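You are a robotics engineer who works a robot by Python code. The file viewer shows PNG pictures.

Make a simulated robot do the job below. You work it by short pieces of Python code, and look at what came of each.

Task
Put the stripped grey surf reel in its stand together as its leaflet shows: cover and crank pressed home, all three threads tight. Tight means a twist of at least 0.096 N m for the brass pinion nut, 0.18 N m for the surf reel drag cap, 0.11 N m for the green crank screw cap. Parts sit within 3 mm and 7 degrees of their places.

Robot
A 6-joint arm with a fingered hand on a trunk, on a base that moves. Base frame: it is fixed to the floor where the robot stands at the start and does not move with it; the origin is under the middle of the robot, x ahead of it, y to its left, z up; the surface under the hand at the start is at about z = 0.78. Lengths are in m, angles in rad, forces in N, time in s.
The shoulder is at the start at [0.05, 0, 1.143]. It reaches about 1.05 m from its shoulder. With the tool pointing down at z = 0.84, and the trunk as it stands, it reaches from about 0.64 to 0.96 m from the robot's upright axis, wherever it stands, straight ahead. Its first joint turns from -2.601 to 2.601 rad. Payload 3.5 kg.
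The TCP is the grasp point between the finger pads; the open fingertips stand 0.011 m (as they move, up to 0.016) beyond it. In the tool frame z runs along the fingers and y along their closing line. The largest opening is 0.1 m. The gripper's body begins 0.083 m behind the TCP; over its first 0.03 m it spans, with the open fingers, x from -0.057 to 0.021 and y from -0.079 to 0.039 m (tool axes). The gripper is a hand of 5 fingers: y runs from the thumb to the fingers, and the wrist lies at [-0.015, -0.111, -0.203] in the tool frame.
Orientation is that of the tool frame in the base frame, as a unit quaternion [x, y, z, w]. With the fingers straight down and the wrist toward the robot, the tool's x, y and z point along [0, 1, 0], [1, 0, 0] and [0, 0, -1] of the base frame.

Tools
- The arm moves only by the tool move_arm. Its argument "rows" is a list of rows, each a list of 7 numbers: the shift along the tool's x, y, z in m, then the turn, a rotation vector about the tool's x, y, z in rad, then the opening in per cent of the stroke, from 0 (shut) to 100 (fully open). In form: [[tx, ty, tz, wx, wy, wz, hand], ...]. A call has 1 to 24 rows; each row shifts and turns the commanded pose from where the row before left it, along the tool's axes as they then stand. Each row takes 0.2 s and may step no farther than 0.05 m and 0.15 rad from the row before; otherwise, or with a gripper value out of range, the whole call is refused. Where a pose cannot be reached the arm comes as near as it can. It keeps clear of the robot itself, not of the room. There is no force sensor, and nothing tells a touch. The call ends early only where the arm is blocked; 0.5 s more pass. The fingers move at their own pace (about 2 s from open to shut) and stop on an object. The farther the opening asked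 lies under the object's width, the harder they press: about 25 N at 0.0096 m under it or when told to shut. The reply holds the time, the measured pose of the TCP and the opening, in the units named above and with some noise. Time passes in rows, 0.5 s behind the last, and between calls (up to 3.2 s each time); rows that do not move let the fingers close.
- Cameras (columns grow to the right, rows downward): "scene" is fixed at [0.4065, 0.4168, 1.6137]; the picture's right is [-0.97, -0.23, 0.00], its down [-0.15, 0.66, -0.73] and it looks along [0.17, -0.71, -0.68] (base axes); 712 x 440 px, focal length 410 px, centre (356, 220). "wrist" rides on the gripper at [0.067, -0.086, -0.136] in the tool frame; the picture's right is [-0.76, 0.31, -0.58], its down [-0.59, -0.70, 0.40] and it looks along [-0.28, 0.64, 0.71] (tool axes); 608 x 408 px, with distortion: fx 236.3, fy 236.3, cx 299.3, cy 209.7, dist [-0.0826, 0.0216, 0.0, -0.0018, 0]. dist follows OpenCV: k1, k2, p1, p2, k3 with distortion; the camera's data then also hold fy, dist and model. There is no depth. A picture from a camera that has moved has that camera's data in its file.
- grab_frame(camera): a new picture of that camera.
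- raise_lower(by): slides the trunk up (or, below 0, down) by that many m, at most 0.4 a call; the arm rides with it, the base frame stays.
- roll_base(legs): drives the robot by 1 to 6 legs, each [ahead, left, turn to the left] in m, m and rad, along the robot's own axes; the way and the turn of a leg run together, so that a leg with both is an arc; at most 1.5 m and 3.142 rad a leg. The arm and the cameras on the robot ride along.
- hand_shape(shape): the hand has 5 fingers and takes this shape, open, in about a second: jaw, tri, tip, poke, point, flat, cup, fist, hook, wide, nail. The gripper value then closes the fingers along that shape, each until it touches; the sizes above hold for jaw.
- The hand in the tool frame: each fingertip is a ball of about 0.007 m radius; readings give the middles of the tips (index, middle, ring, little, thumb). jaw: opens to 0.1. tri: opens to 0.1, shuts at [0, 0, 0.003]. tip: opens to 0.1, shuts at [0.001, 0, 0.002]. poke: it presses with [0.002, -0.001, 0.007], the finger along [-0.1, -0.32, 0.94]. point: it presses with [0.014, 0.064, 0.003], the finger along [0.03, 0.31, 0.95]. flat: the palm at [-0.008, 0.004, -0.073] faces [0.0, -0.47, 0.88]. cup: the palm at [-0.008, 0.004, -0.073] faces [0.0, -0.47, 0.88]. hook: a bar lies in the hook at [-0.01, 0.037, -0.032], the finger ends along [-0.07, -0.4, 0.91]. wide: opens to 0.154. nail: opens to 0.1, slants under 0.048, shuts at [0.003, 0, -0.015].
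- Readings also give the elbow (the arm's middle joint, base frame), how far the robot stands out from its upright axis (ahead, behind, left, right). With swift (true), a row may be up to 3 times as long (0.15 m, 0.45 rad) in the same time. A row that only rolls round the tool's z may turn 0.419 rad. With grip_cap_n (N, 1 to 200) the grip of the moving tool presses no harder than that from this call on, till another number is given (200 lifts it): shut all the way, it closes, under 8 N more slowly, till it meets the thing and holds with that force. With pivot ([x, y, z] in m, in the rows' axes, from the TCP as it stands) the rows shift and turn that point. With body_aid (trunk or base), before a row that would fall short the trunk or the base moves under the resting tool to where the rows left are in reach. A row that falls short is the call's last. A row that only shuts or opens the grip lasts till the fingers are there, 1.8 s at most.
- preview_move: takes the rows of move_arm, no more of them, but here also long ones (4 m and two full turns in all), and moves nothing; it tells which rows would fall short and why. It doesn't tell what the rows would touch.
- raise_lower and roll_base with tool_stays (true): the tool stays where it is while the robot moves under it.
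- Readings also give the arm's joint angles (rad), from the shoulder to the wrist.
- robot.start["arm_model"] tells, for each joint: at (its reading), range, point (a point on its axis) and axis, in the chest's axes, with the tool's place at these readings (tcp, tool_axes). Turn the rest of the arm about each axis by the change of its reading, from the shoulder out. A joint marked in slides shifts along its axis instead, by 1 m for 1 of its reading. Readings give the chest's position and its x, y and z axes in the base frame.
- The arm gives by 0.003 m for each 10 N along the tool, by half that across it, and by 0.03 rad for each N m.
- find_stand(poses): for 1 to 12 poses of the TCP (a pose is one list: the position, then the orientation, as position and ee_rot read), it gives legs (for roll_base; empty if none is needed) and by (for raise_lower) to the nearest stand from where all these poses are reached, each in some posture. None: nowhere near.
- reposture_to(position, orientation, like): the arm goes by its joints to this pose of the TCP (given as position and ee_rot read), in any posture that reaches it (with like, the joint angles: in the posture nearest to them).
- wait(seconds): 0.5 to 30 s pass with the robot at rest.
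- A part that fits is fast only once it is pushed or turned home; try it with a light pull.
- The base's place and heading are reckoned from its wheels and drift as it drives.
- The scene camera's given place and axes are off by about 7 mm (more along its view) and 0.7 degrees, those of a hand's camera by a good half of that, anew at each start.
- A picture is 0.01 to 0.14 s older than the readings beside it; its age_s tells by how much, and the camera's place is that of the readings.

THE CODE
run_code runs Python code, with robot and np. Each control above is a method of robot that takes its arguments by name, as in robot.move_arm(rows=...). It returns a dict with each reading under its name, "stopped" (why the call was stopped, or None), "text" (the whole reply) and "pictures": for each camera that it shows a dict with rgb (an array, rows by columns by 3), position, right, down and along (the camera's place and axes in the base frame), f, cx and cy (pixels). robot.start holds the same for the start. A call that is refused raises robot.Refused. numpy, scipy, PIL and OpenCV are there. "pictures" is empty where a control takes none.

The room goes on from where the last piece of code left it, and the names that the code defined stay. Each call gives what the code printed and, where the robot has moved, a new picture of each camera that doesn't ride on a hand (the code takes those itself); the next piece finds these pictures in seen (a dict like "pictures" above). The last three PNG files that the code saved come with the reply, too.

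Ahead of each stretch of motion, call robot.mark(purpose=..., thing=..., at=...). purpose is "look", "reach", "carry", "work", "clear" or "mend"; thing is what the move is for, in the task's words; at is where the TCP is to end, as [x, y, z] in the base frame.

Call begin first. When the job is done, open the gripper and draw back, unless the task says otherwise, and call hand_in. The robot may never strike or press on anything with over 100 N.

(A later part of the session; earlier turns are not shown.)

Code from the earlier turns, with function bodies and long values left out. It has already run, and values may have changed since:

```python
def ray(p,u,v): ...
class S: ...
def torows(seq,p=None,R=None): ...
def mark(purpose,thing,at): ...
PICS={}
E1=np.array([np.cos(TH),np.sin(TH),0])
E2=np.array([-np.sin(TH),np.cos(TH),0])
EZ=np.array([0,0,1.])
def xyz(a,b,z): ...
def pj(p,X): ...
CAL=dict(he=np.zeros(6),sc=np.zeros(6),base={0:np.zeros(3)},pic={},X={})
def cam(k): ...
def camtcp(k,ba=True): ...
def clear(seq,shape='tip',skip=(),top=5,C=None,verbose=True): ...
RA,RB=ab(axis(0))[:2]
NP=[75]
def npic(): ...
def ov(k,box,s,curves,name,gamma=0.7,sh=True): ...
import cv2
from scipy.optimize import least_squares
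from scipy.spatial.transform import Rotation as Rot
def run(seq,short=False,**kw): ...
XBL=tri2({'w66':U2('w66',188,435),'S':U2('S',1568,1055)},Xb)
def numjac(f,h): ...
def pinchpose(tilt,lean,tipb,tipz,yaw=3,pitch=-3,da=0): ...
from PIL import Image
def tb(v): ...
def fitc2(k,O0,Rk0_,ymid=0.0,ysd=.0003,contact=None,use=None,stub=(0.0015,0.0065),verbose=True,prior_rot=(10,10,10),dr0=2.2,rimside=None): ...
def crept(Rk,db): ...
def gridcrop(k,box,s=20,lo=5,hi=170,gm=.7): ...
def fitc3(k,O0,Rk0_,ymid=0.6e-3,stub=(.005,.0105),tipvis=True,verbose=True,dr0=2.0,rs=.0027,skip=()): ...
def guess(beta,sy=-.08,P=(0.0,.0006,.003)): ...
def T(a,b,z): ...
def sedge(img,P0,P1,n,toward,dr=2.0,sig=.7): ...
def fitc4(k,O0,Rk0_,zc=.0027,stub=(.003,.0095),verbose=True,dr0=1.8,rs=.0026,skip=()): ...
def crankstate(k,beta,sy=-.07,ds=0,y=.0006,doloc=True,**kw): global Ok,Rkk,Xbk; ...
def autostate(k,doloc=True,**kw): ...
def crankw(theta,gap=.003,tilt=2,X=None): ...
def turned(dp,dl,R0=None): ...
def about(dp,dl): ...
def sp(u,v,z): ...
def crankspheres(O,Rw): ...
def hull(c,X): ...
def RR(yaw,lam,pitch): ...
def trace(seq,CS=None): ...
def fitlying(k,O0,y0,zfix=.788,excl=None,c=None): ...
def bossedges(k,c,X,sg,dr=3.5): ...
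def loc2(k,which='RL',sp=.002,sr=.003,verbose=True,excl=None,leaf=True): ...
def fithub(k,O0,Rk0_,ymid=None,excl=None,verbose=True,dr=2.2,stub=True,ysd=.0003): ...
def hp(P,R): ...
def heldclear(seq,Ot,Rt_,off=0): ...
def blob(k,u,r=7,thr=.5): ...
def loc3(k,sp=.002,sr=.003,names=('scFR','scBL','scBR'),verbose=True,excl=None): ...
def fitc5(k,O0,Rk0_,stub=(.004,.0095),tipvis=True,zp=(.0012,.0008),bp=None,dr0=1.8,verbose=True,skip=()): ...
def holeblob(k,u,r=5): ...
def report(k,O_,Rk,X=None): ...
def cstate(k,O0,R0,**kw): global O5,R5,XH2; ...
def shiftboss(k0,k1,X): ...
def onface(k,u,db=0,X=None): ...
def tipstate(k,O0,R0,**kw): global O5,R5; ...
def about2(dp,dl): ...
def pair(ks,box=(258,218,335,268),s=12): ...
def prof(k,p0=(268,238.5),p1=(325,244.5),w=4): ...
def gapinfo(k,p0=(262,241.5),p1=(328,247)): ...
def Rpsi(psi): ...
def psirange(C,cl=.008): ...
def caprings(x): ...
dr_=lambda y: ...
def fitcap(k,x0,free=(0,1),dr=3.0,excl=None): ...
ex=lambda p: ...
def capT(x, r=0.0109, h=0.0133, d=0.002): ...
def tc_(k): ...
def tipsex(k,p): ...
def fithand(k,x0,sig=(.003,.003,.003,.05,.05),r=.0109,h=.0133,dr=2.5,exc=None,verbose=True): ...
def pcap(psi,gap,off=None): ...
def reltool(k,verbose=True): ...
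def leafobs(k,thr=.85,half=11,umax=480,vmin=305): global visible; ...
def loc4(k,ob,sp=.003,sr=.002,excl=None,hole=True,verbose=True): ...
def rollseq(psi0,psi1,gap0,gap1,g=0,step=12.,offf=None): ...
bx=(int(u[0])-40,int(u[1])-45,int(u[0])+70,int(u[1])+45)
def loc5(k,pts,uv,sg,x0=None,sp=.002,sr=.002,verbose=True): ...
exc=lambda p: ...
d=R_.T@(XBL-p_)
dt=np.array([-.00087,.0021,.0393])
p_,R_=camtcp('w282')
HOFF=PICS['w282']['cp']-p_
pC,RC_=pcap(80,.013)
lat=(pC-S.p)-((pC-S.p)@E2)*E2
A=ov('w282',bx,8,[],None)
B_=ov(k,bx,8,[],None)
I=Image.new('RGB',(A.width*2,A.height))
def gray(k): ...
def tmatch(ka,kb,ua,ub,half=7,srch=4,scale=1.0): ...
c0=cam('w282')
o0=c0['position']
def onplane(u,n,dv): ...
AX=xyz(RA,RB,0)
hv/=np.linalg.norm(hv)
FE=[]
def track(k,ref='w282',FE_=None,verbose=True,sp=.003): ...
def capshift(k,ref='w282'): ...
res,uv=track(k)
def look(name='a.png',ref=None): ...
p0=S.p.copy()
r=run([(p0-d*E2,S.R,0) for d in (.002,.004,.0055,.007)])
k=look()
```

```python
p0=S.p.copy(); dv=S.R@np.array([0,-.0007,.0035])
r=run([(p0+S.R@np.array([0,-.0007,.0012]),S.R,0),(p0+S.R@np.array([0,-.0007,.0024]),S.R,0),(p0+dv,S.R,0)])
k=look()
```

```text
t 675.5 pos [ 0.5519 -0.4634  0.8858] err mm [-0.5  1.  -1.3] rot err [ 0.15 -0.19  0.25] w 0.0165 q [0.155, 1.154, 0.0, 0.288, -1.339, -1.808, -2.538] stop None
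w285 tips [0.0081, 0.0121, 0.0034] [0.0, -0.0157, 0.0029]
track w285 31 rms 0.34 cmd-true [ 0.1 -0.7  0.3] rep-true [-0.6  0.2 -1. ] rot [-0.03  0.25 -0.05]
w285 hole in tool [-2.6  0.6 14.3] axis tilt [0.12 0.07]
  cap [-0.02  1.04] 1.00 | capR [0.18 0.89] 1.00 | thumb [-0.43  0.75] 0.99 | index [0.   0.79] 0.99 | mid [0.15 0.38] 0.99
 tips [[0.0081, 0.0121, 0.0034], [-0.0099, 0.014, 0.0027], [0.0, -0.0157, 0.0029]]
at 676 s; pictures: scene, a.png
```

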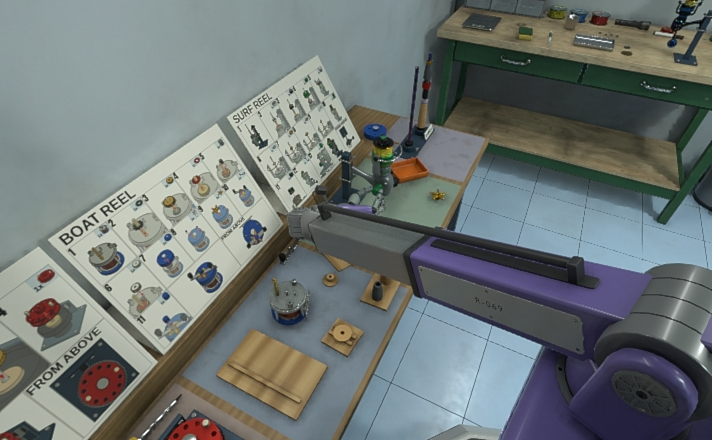

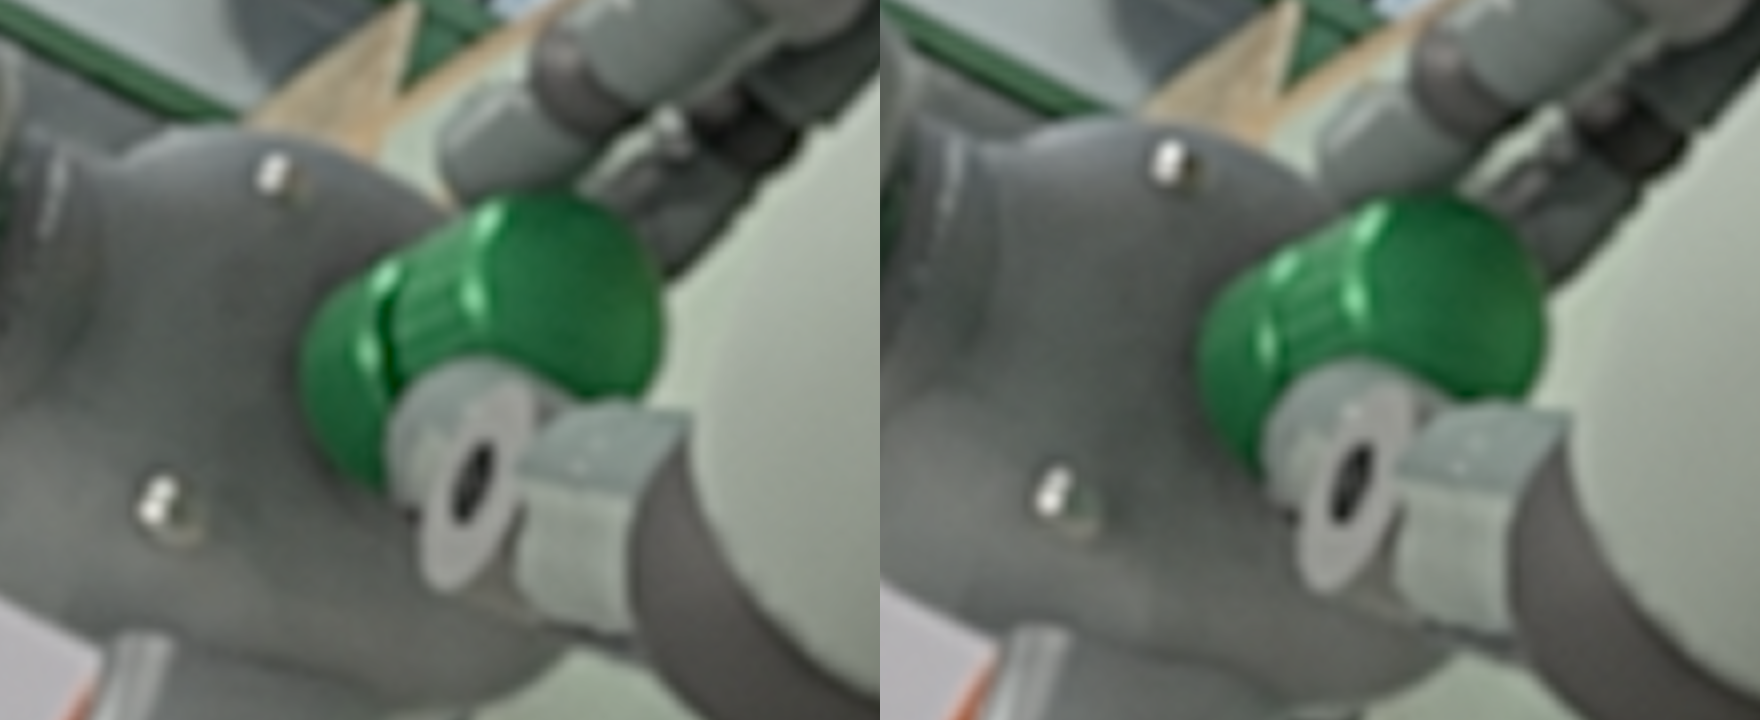

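```python
b3=(266,232,318,284)
I=Image.new('RGB',(52*12*3,52*12))
for i,kk in enumerate(('w283','w284','w285')): I.paste(gridcrop(kk,b3,s=12,lo=10,hi=190,gm=.9),(i*624,0))
I.save('a.png')
```

```text
at 676 s; pictures: a.png
```

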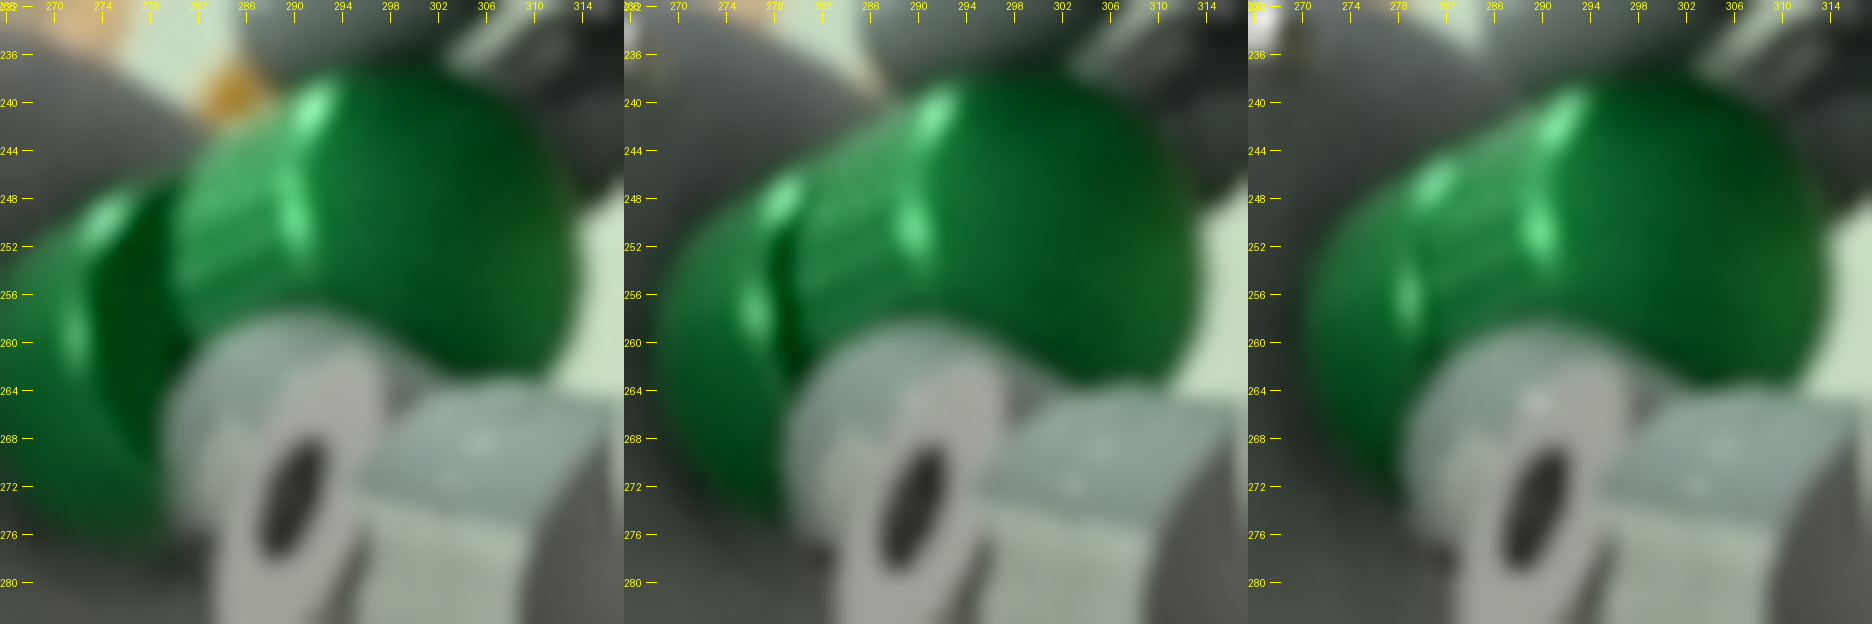

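```python
OH=np.array([-.0020,-.0003,0.])
PC=S.p+S.R@np.array([-.0022,-.0008,0.])   # commanded point on the thread's axis, level with the TCP
def ppose(psi,push=0.,oh=None):
    R=Rpsi(psi); return PC-push*E2-R@(OH if oh is None else oh),R
def stroke(psi0,psi1,push0,push1,g=0,step=8.4,fast=1):
    n=int(np.ceil(abs(psi1-psi0)/step)); out=[]
    for i in range(1,n+1):
        t=i/n; p,R=ppose(psi0+(psi1-psi0)*t,push0+(push1-push0)*min(1,t*fast)); out.append((p,R,g))
    return out
seq=[ppose(78,.0008)+(0,)]+stroke(78,-55,.0008,.0018)
clear([(p,R,20) for p,R,g in seq],'tri',top=7,skip=('boss',))
pv=robot.preview_move(rows=torows(seq))['text']; print(pv[:60]); assert 'every row is in reach' in pv
mark('work','green crank screw cap',seq[-1][0])
r=run(seq); print(np.array(r['fingertips'])[[0,1,4]].tolist())
k=npic(); CAL['pic'][k]=np.zeros(6); capshift(k)
I=Image.new('RGB',(52*16*2,52*16))
for i,kk in enumerate(('w285',k)): I.paste(gridcrop(kk,b3,s=16,lo=10,hi=190,gm=.9),(i*832,0))
I.save('a.png')
Image.fromarray(np.clip(PICS[k]['rgb'],0,255).astype(np.uint8)).resize((1216,816),Image.BICUBIC).save('b.png')
```

```text
clear: body 11(middle@9), cork 15(camera@16), shelf 18(wrist@0), armL 18(thumb@9), leaf 22(wrist@0), disc 24(thumb@8), stem 25(middle@16)
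every row is in reach
fingertips at the last pose, as now be
t 679.5 pos [ 0.5516 -0.4645  0.8835] err mm [-0.6  1.9  0.2] rot err [ 0.11 -0.12  0.11] w 0.0165 q [0.278, 1.131, 0.0, 0.098, -1.616, -0.531, -0.236] stop None
[[0.0081, 0.0121, 0.0034], [-0.0101, 0.0143, 0.0028], [0.0, -0.016, 0.0026]]
w286 tips [0.0081, 0.0121, 0.0034] [0.0, -0.016, 0.0026]
  cap [-2.    1.95] 0.84 | capR [-0.48 -3.71] 0.95 | thumb [-0.84  0.93] 0.58 | index None 0.00 | mid [-3.35  2.91] 0.89
at 680 s; pictures: scene, a.png, b.png
```

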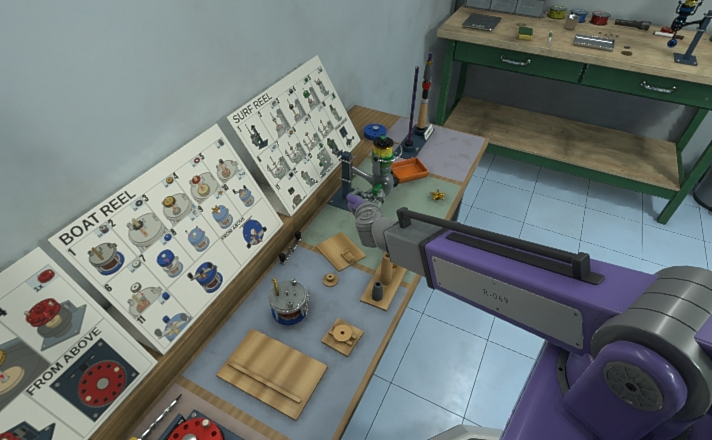

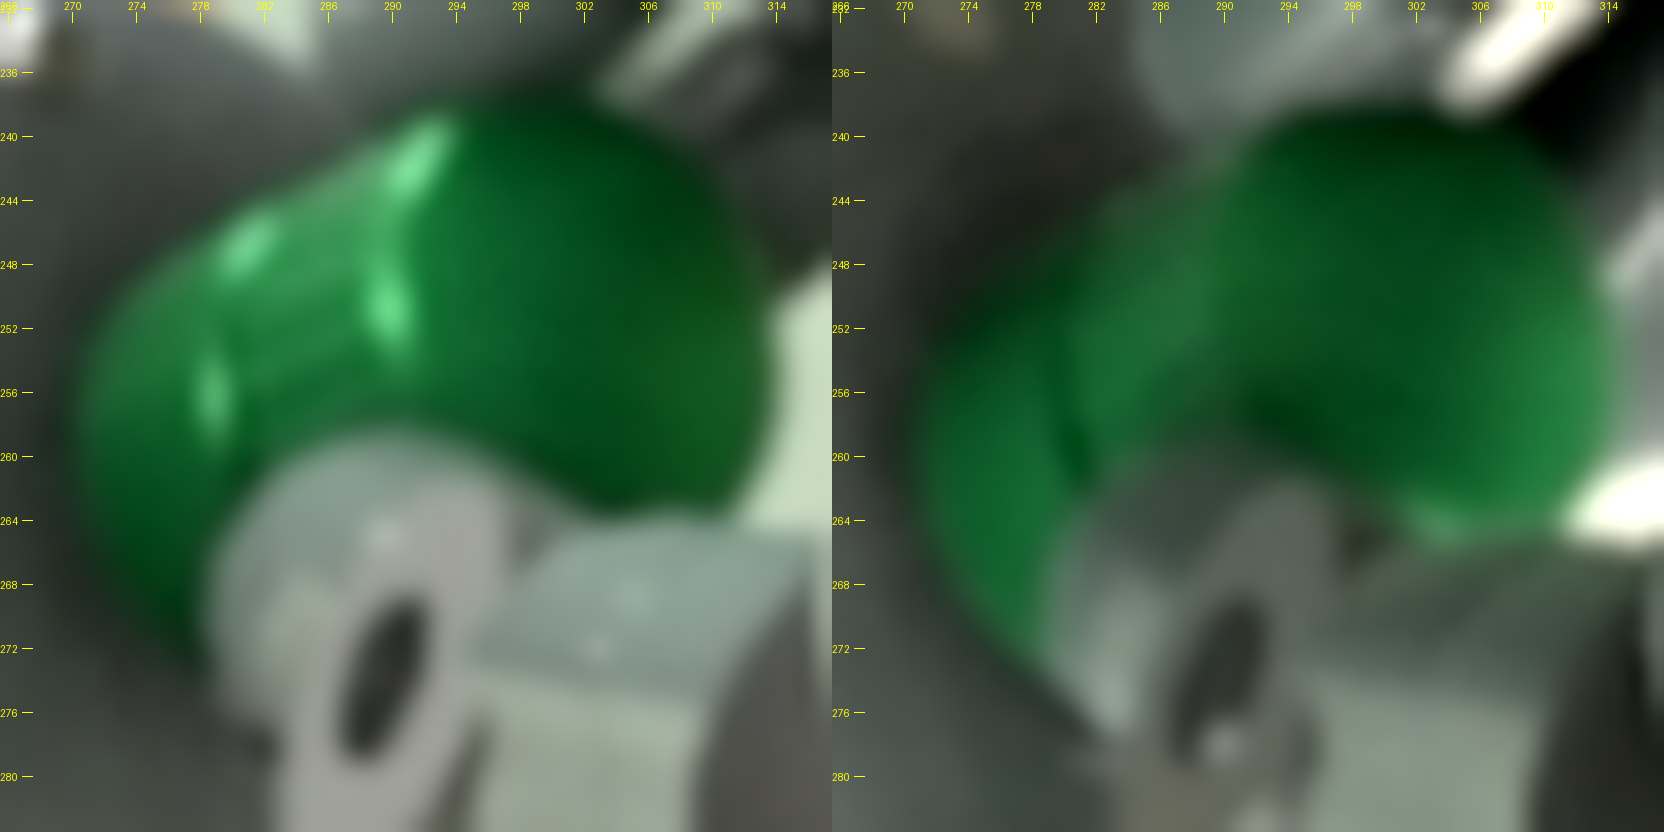

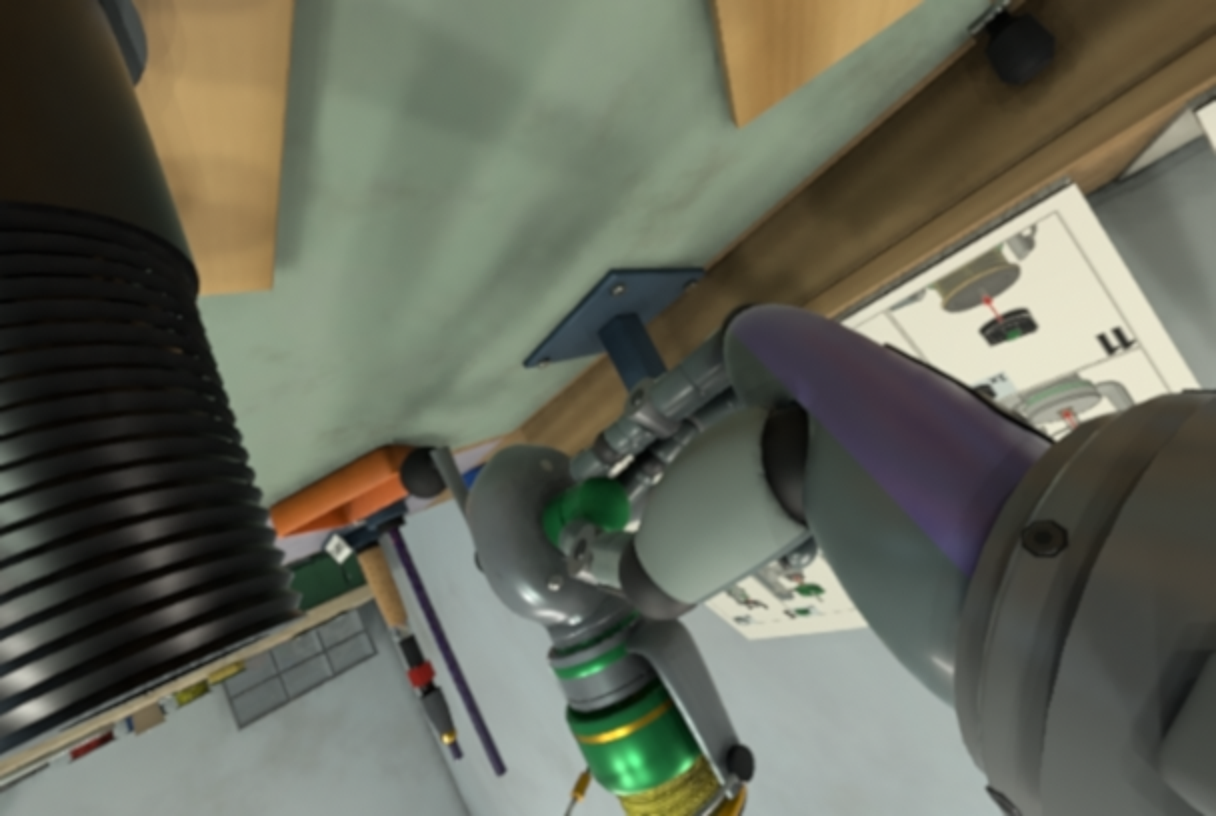

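```python
kp=k
mark('work','green crank screw cap',ppose(-55,-.0025)[0])
r=run([ppose(-55,0.)+(0,),ppose(-55,-.0015)+(0,),ppose(-55,-.0028)+(0,)]); print(np.array(r['fingertips'])[[0,1,4]].tolist())
k=npic(); CAL['pic'][k]=np.zeros(6); capshift(k,kp)
for nm,u in (('boss',(274,262)),('screw',(277,291)),('bodyL',(236,258)),('rotor',(300,330)),('bolt',(309,145)),('far',(130,345))):
    m,q=tmatch(kp,k,np.array(u,float),np.array(u,float),half=5,srch=5); print(nm,None if m is None else (m-u).round(2),round(float(q),2))
I=Image.new('RGB',(52*16*2,52*16))
for i,kk in enumerate((kp,k)): I.paste(gridcrop(kk,b3,s=16,lo=10,hi=150,gm=.9),(i*832,0))
I.save('a.png')
```

```text
t 680.5 pos [ 0.5509 -0.4641  0.8817] err mm [-2.4 -2.2 -1.6] rot err [ 0.18 -0.12 -0.03] w 0.0164 q [0.274, 1.129, 0.0, 0.096, -1.614, -0.536, -0.236] stop None
[[0.0081, 0.0121, 0.0034], [-0.0101, 0.0143, 0.0028], [-0.0006, -0.0163, 0.0036]]
w287 tips [0.0081, 0.0121, 0.0034] [-0.0006, -0.0163, 0.0036]
  cap [-0.53  0.44] 0.99 | capR [-0.22  0.04] 1.00 | thumb [0.12 0.09] 1.00 | index [0.02 0.02] 1.00 | mid [-0.06 -0.05] 1.00
boss [-0.15  0.18] 1.0
screw [-0.34  0.26] 0.99
bodyL [0.03 0.47] 1.0
rotor [-0.27  0.01] 1.0
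bolt [-0.59  0.92] 0.95
far [ 0.05 -0.21] 1.0
at 681 s; pictures: scene, a.png
```

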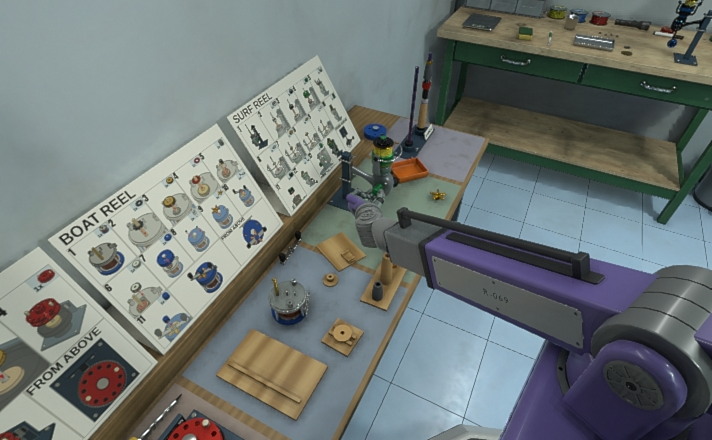

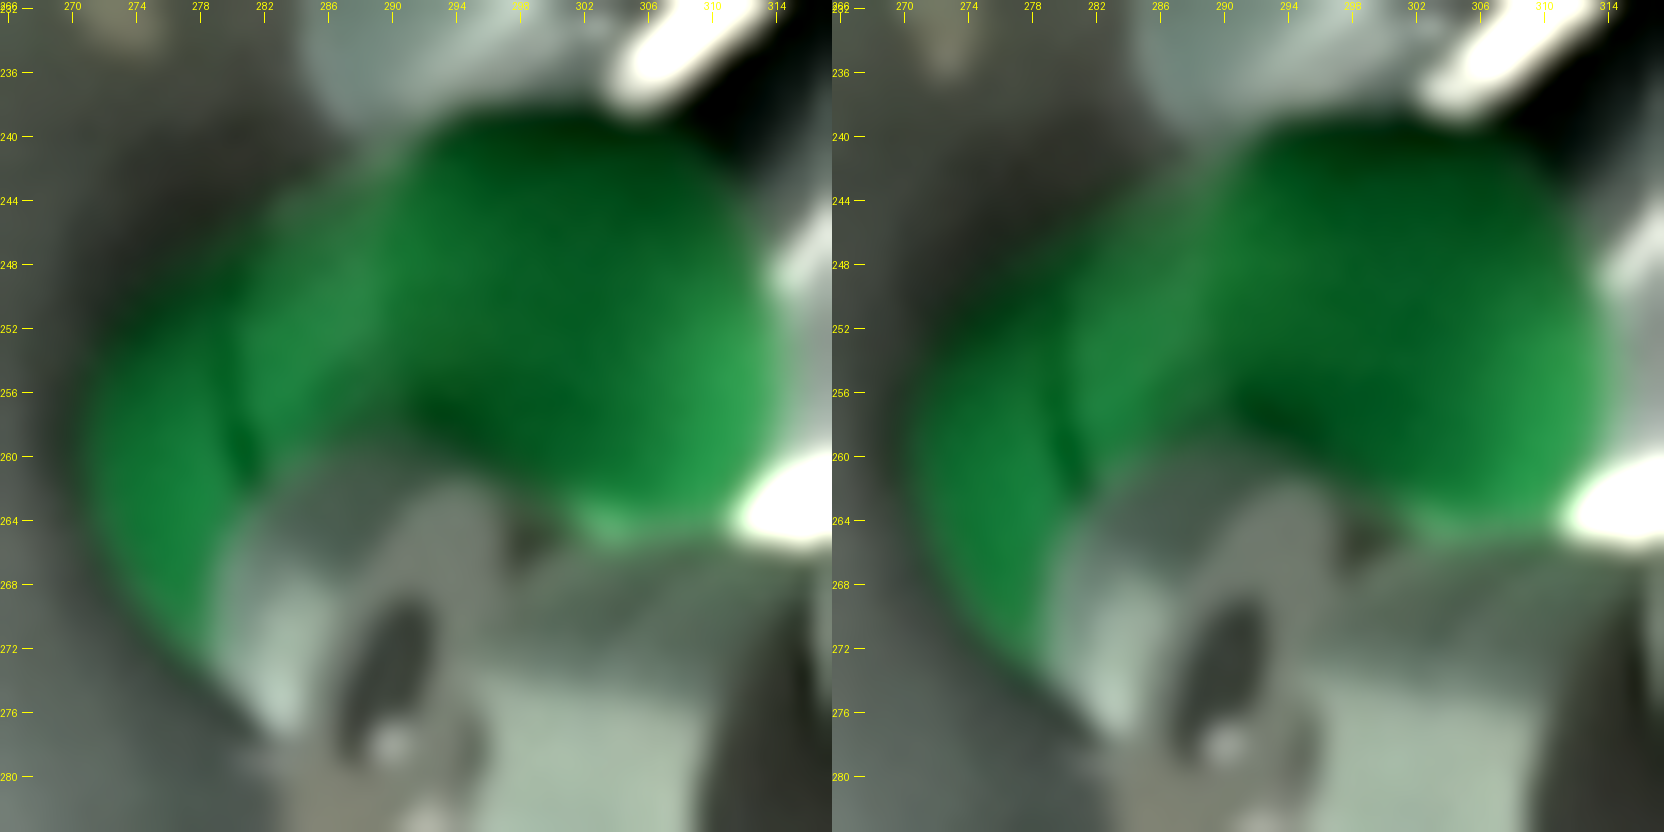

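```python
r=run([ppose(-55,-.004)+(0,),ppose(-55,-.0053)+(0,)]); print(np.array(r['fingertips'])[[0,1,4]].tolist())
k=npic(); CAL['pic'][k]=np.zeros(6); capshift(k,kp)
for nm,u in (('boss',(274,262)),('screw',(277,291)),('bodyL',(236,258)),('rotor',(300,330)),('bolt',(309,145)),('far',(130,345))):
    m,q=tmatch(kp,k,np.array(u,float),np.array(u,float),half=5,srch=5); print(nm,None if m is None else (m-u).round(2),round(float(q),2))
I=Image.new('RGB',(52*16*2,52*16))
for i,kk in enumerate((kp,k)): I.paste(gridcrop(kk,b3,s=16,lo=10,hi=150,gm=.9),(i*832,0))
I.save('a.png')
```

```text
t 681.2 pos [ 0.5513 -0.4636  0.8818] err mm [-2.6 -4.1 -1.5] rot err [ 0.08 -0.    0.01] w 0.0162 q [0.271, 1.131, 0.0, 0.096, -1.613, -0.541, -0.237] stop None
[[0.0081, 0.0121, 0.0034], [-0.0092, 0.0151, 0.0025], [0.0007, -0.0174, 0.0033]]
w288 tips [0.0081, 0.0121, 0.0034] [0.0007, -0.0174, 0.0033]
  cap [-0.57  0.5 ] 0.99 | capR [-0.79 -0.4 ] 1.00 | thumb [0.03 0.05] 1.00 | index [0.03 0.02] 1.00 | mid [-0.72  0.02] 0.99
boss [-0.64  0.53] 1.0
screw [-0.88  0.21] 0.99
bodyL [-0.24 -0.02] 1.0
rotor [-0.93  0.04] 1.0
bolt [-0.62  1.05] 0.94
far [ 1.48 -1.  ] 0.99
at 681 s; pictures: scene, a.png
```

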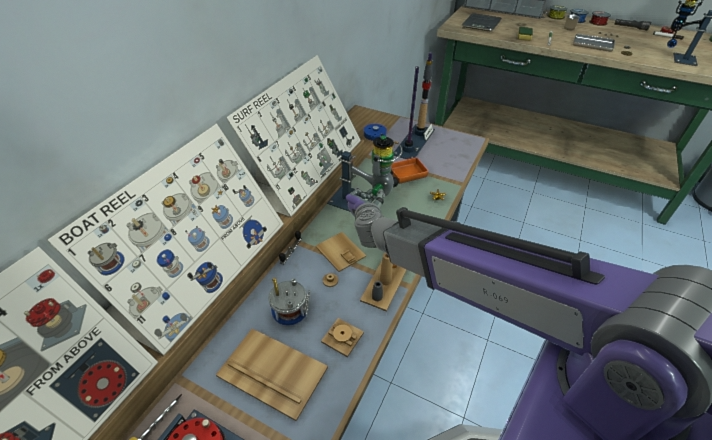

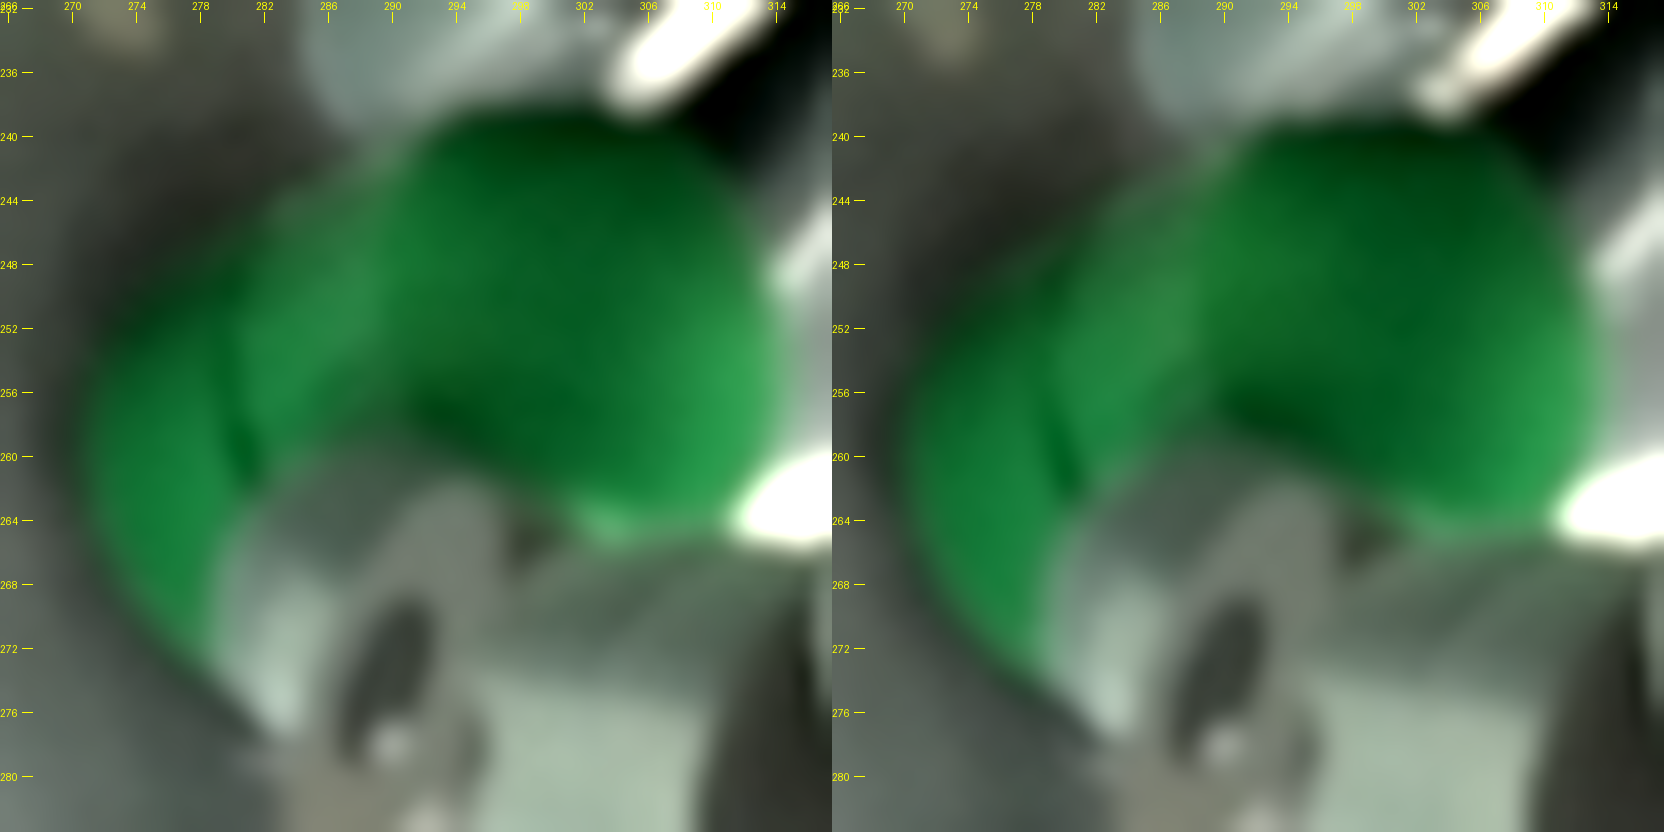

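```python
def tipsum(tag=''):
    T_=np.array(S.last['fingertips'])[[0,1,4]]*1e3; R=Rot.from_quat(S.last['ee_rot']).as_matrix(); e=np.degrees(Rot.from_matrix(S.R.T@R).as_rotvec())
    D=(T_[0,0]+T_[1,0])/2-T_[2,0]; print('  ',tag,'tips',T_.round(1).tolist(),'D %.1f'%D,'twist err %.2f'%e[2],'w',S.last['grip_width']); return D
ST={'psi':-55,'push':.0015,'tot':135}
def windback(psi1=80,g=31,pre=True):
    ps,pu=ST['psi'],ST['push']; mark('reach','green crank screw cap',ppose(psi1,pu)[0])
    p,R=ppose(ps,pu-.001)
    run(([(p,R,0)] if pre else [])+[(p if pre else S.p,R,g)]+stroke(ps,psi1,pu-.001,pu,g=g)); ST['psi']=psi1
def close(cap=12):
    run([(S.p,S.R,0)]*2,grip_cap_n=cap); return tipsum('closed')
def turn(deg,dp=.0003):
    ps,pu=ST['psi'],ST['push']; mark('work','green crank screw cap',ppose(ps-deg,pu+dp)[0])
    run(stroke(ps,ps-deg,pu,pu+dp)); ST['psi']=ps-deg; ST['push']=pu+dp; ST['tot']+=deg; return tipsum('psi %d tot %d'%(ST['psi'],ST['tot']))
clear(stroke(-55,80,.0005,.0015,g=31),'tri',top=6,skip=('boss',))
windback()
k=npic(); track(k); kopen=k
I=Image.new('RGB',(110*8*2,90*8)); I.paste(ov('w285',bx,8,[],None),(0,0)); I.paste(ov(k,bx,8,[],None),(880,0)); I.save('a.png')
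```

```text
clear: body 12(middle@7), armL 15(thumb@6), shelf 15(wrist@16), cork 17(camera@0), leaf 20(wrist@16), disc 20(thumb@7)
t 687.0 pos [ 0.5529 -0.4665  0.8888] err mm [ 0.4 -0.5  1.8] rot err [ 0.01 -0.12 -0.06] w 0.0291 q [0.159, 1.155, 0.0, 0.291, -1.342, -1.81, -2.539] stop None
w289 tips [0.0087, 0.023, 0.0045] [0.0004, -0.0248, 0.0038]
track w289 31 rms 0.44 cmd-true [-1.1  1.7 -0.5] rep-true [-0.6  1.4  1.3] rot [ 0.    0.28 -0.07]
w289 hole in tool [-3.1  2.4 10.4] axis tilt [-0.09 -0.08]
at 687 s; pictures: scene, a.png
```

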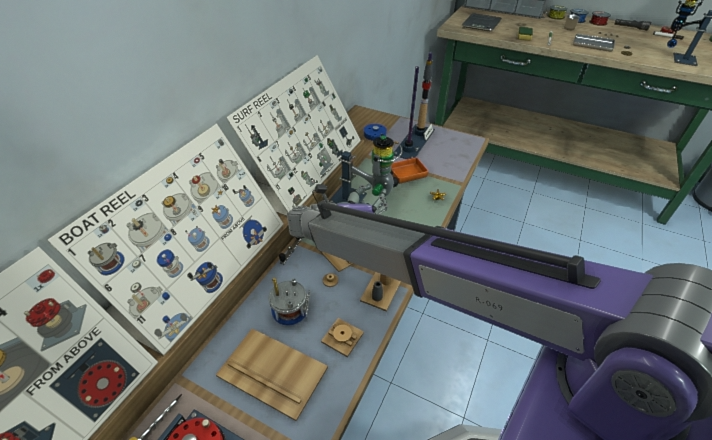

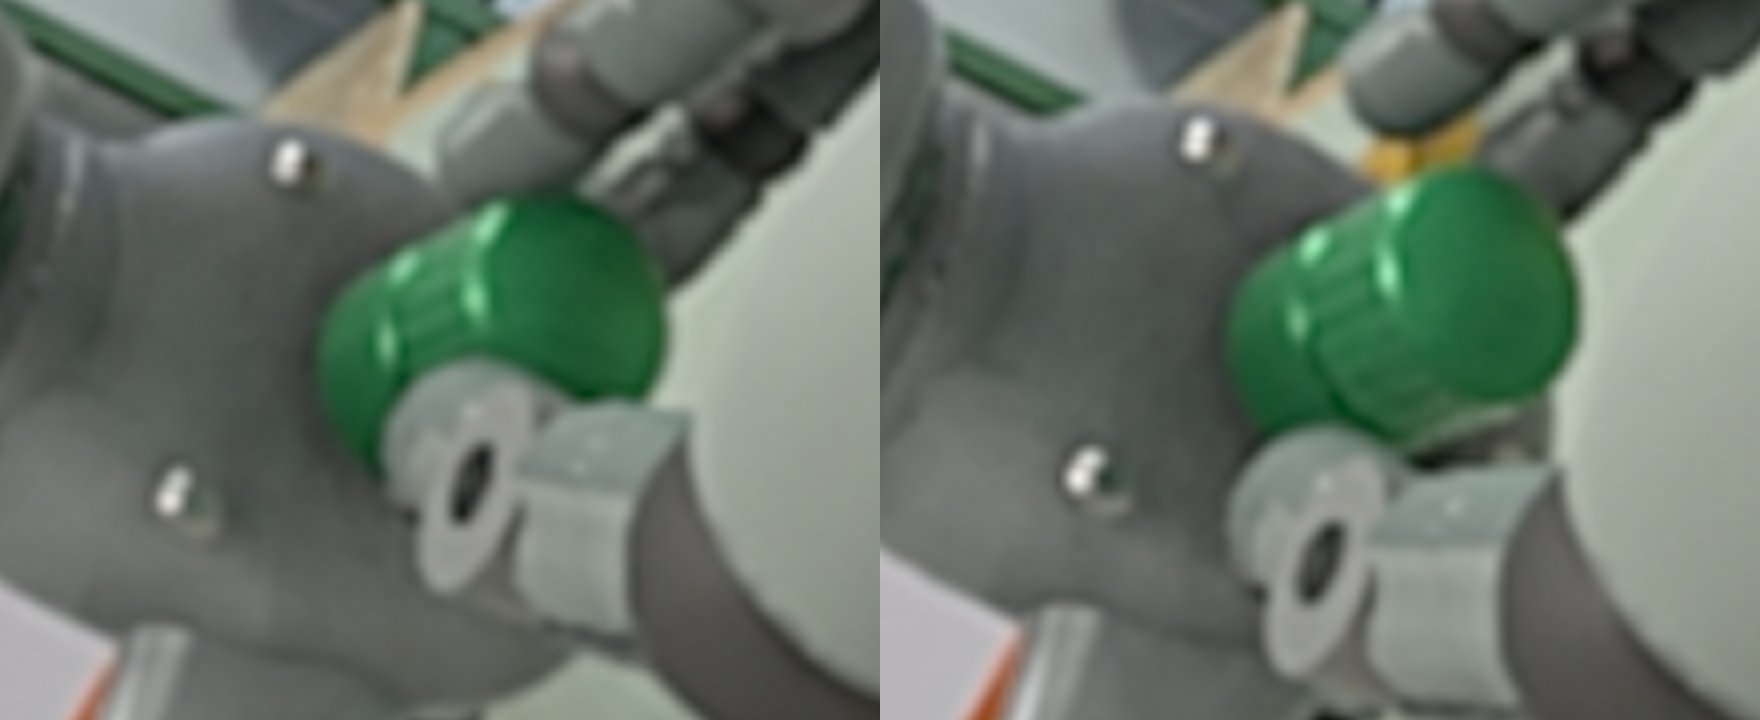

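```python
ST['push']=.0012
def cyc(total=122,cap=12):
    mark('work','green crank screw cap',ppose(ST['psi']-total,ST['push'])[0])
    D0=close(cap); D1=turn(total/2,dp=.00012)
    if abs(D1-D0)>2.5: print('  STOP: fingers give'); return False
    D2=turn(total/2,dp=.00012); return abs(D2-D0)<=2.5
ok=cyc()
k=npic(); CAL['pic'][k]=np.zeros(6)
I=Image.new('RGB',(110*8*2,90*8)); I.paste(ov('w286',bx,8,[],None),(0,0)); I.paste(ov(k,bx,8,[],None),(880,0)); I.save('a.png')
```

```text
t 688.3 pos [ 0.5522 -0.4667  0.8869] err mm [-0.3 -0.7 -0.1] rot err [ 0.01 -0.12 -0.06] w 0.0151 q [0.161, 1.155, 0.0, 0.291, -1.342, -1.81, -2.539] stop None
   closed tips [[8.4, 12.0, 3.0], [-8.9, 17.0, 4.0], [0.5, -16.1, 2.6]] D -0.8 twist err 0.11 w 0.0151
t 690.4 pos [ 0.55   -0.4662  0.8855] err mm [-1.2 -0.6  0.1] rot err [ 0.04  0.2  -0.11] w 0.0135 q [0.19, 1.244, 0.0, 0.202, -1.014, -1.297, -1.77] stop None
   psi 19 tot 196 tips [[9.2, 12.8, 2.4], [-7.6, 17.3, 4.2], [1.4, -15.7, 2.7]] D -0.6 twist err -0.21 w 0.0135
t 692.3 pos [ 0.5505 -0.4672  0.8813] err mm [-1.4 -1.3 -2.2] rot err [ 0.25 -0.04 -0.19] w 0.0134 q [0.264, 1.171, 0.0, 0.108, -1.319, -0.614, -0.681] stop None
   psi -42 tot 257 tips [[8.9, 11.1, 2.3], [-8.6, 15.5, 4.1], [1.4, -17.0, 3.1]] D -1.2 twist err -0.02 w 0.0134
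w290 tips [0.0089, 0.0111, 0.0023] [0.0014, -0.017, 0.0031]
at 692 s; pictures: scene, a.png
```

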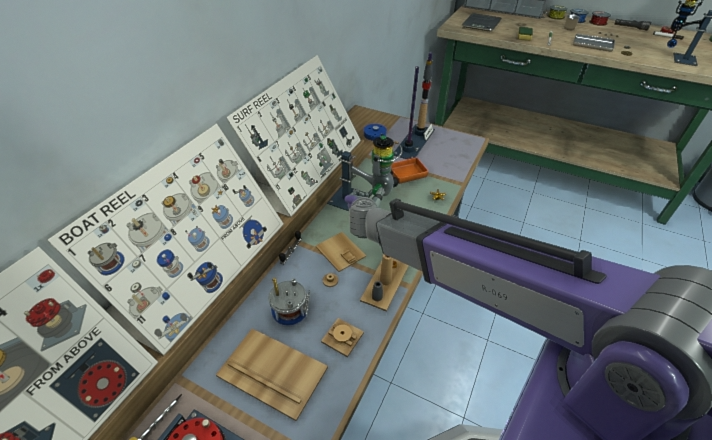

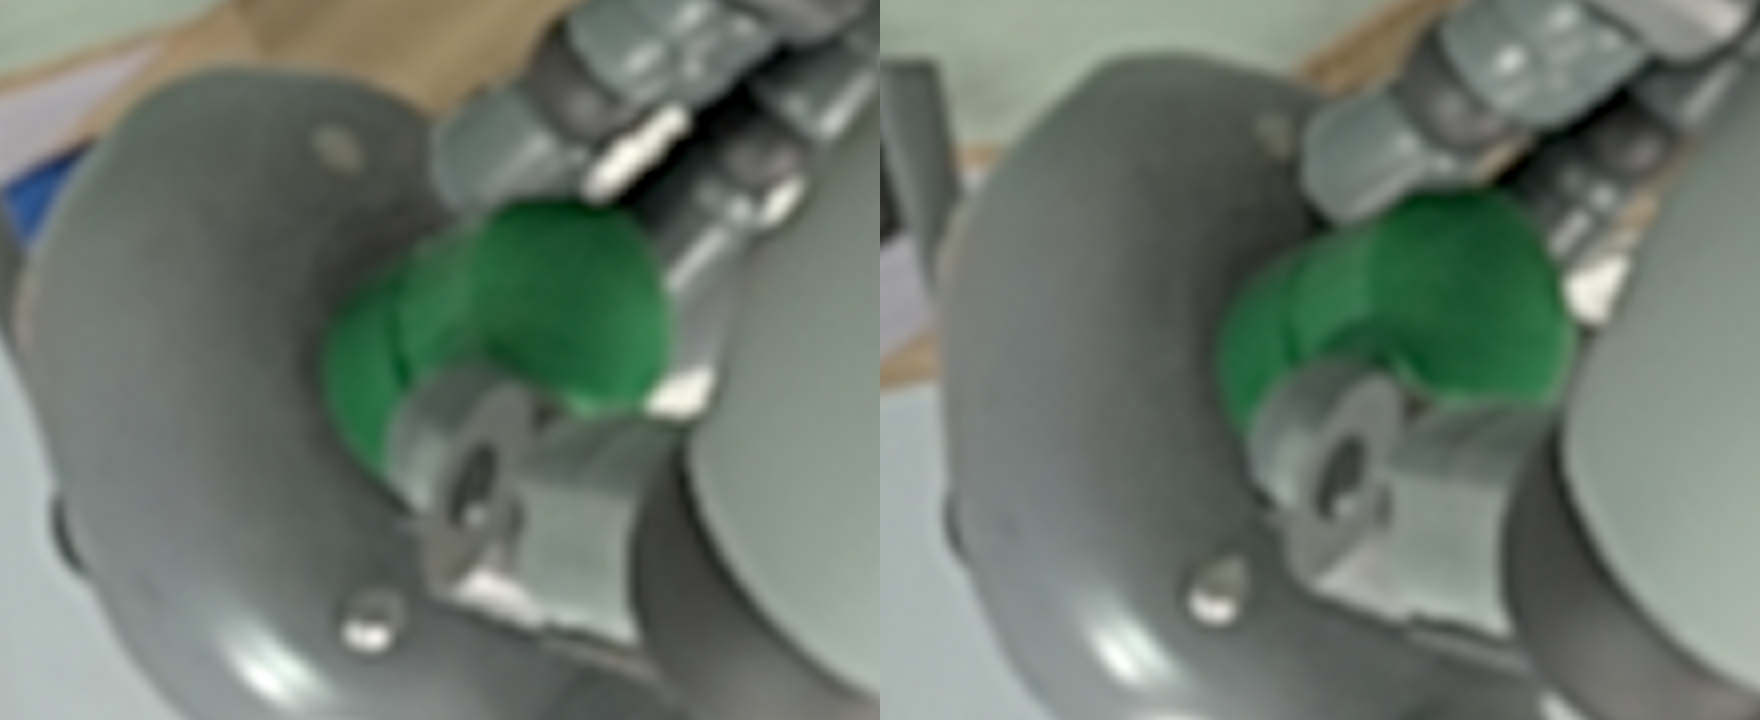

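```python
def capdepth(k,ref='w289'):
    res={}
    for nm,u,h in (('bossHL',(bx[0]+52.0,bx[1]+39.8),3),('bossHL2',(bx[0]+54.0,bx[1]+30.2),3),('screw',(bx[0]+26.5,bx[1]+59.3),5),('screw2',(bx[0]+40,bx[1]+17.3),4),('capHL',(bx[0]+63,bx[1]+34),3),('capHL2',(bx[0]+65,bx[1]+23.5),3),('capR',(bx[0]+84,bx[1]+42),5)):
        m,q=tmatch(ref,k,np.array(u,float),np.array(u,float),half=h,srch=4); res[nm]=None if m is None else m-u
    ax=np.array([-.58,.40])*1.35; 
    b=np.mean([res[n] for n in ('bossHL','bossHL2','screw','screw2') if res[n] is not None],0); c_=np.mean([res[n] for n in ('capHL','capHL2') if res[n] is not None],0)
    print('  cap went in %.2f mm'%((c_-b)@ax/(ax@ax)),{n:None if v is None else v.round(2).tolist() for n,v in res.items()})
ST['push']=.0008
windback(pre=False); k=npic(); capdepth(k)
I=Image.new('RGB',(110*8*2,90*8)); I.paste(ov('w289',bx,8,[],None),(0,0)); I.paste(ov(k,bx,8,[],None),(880,0)); I.save('a.png')
ok=cyc(); print(ok)
```

```text
t 697.5 pos [ 0.5537 -0.4662  0.885 ] err mm [ 1.  -0.8 -2. ] rot err [-0.03  0.18  0.11] w 0.0329 q [0.157, 1.152, 0.0, 0.291, -1.344, -1.81, -2.539] stop None
w291 tips [0.0091, 0.0216, 0.0037] [-0.0001, -0.0234, 0.0032]
  cap went in 0.26 mm {'bossHL': [-2.22, -0.7], 'bossHL2': [-2.32, -0.21], 'screw': [-2.19, -0.73], 'screw2': [-2.14, -0.14], 'capHL': [-2.94, -0.34], 'capHL2': [-2.19, -0.69], 'capR': [-2.78, 0.25]}
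t 699.1 pos [ 0.5532 -0.4665  0.8852] err mm [ 0.5 -1.1 -1.8] rot err [-0.03  0.18  0.11] w 0.0177 q [0.159, 1.152, 0.0, 0.291, -1.344, -1.81, -2.539] stop None
   closed tips [[9.5, 12.5, 4.2], [-9.2, 16.0, 4.4], [-0.3, -16.5, 2.5]] D 0.5 twist err -0.17 w 0.0177
t 701.1 pos [ 0.5508 -0.4657  0.8856] err mm [-0.5 -0.5  0.2] rot err [ 0.04 -0.38 -0.2 ] w 0.0162 q [0.19, 1.244, 0.0, 0.202, -1.011, -1.295, -1.763] stop None
   psi 19 tot 318 tips [[9.1, 13.1, 3.0], [-8.2, 15.0, 4.5], [0.8, -16.4, 2.9]] D -0.4 twist err 0.35 w 0.0162
t 703.1 pos [ 0.5514 -0.4669  0.8833] err mm [-0.6 -1.4 -0.2] rot err [ 0.34 -0.34 -0.07] w 0.018 q [0.264, 1.173, 0.0, 0.108, -1.314, -0.611, -0.682] stop None
   psi -42 tot 379 tips [[9.1, 13.1, 3.0], [-8.2, 15.0, 4.5], [0.5, -16.3, 2.4]] D -0.1 twist err 0.25 w 0.018
True
at 703 s; pictures: scene, a.png
```

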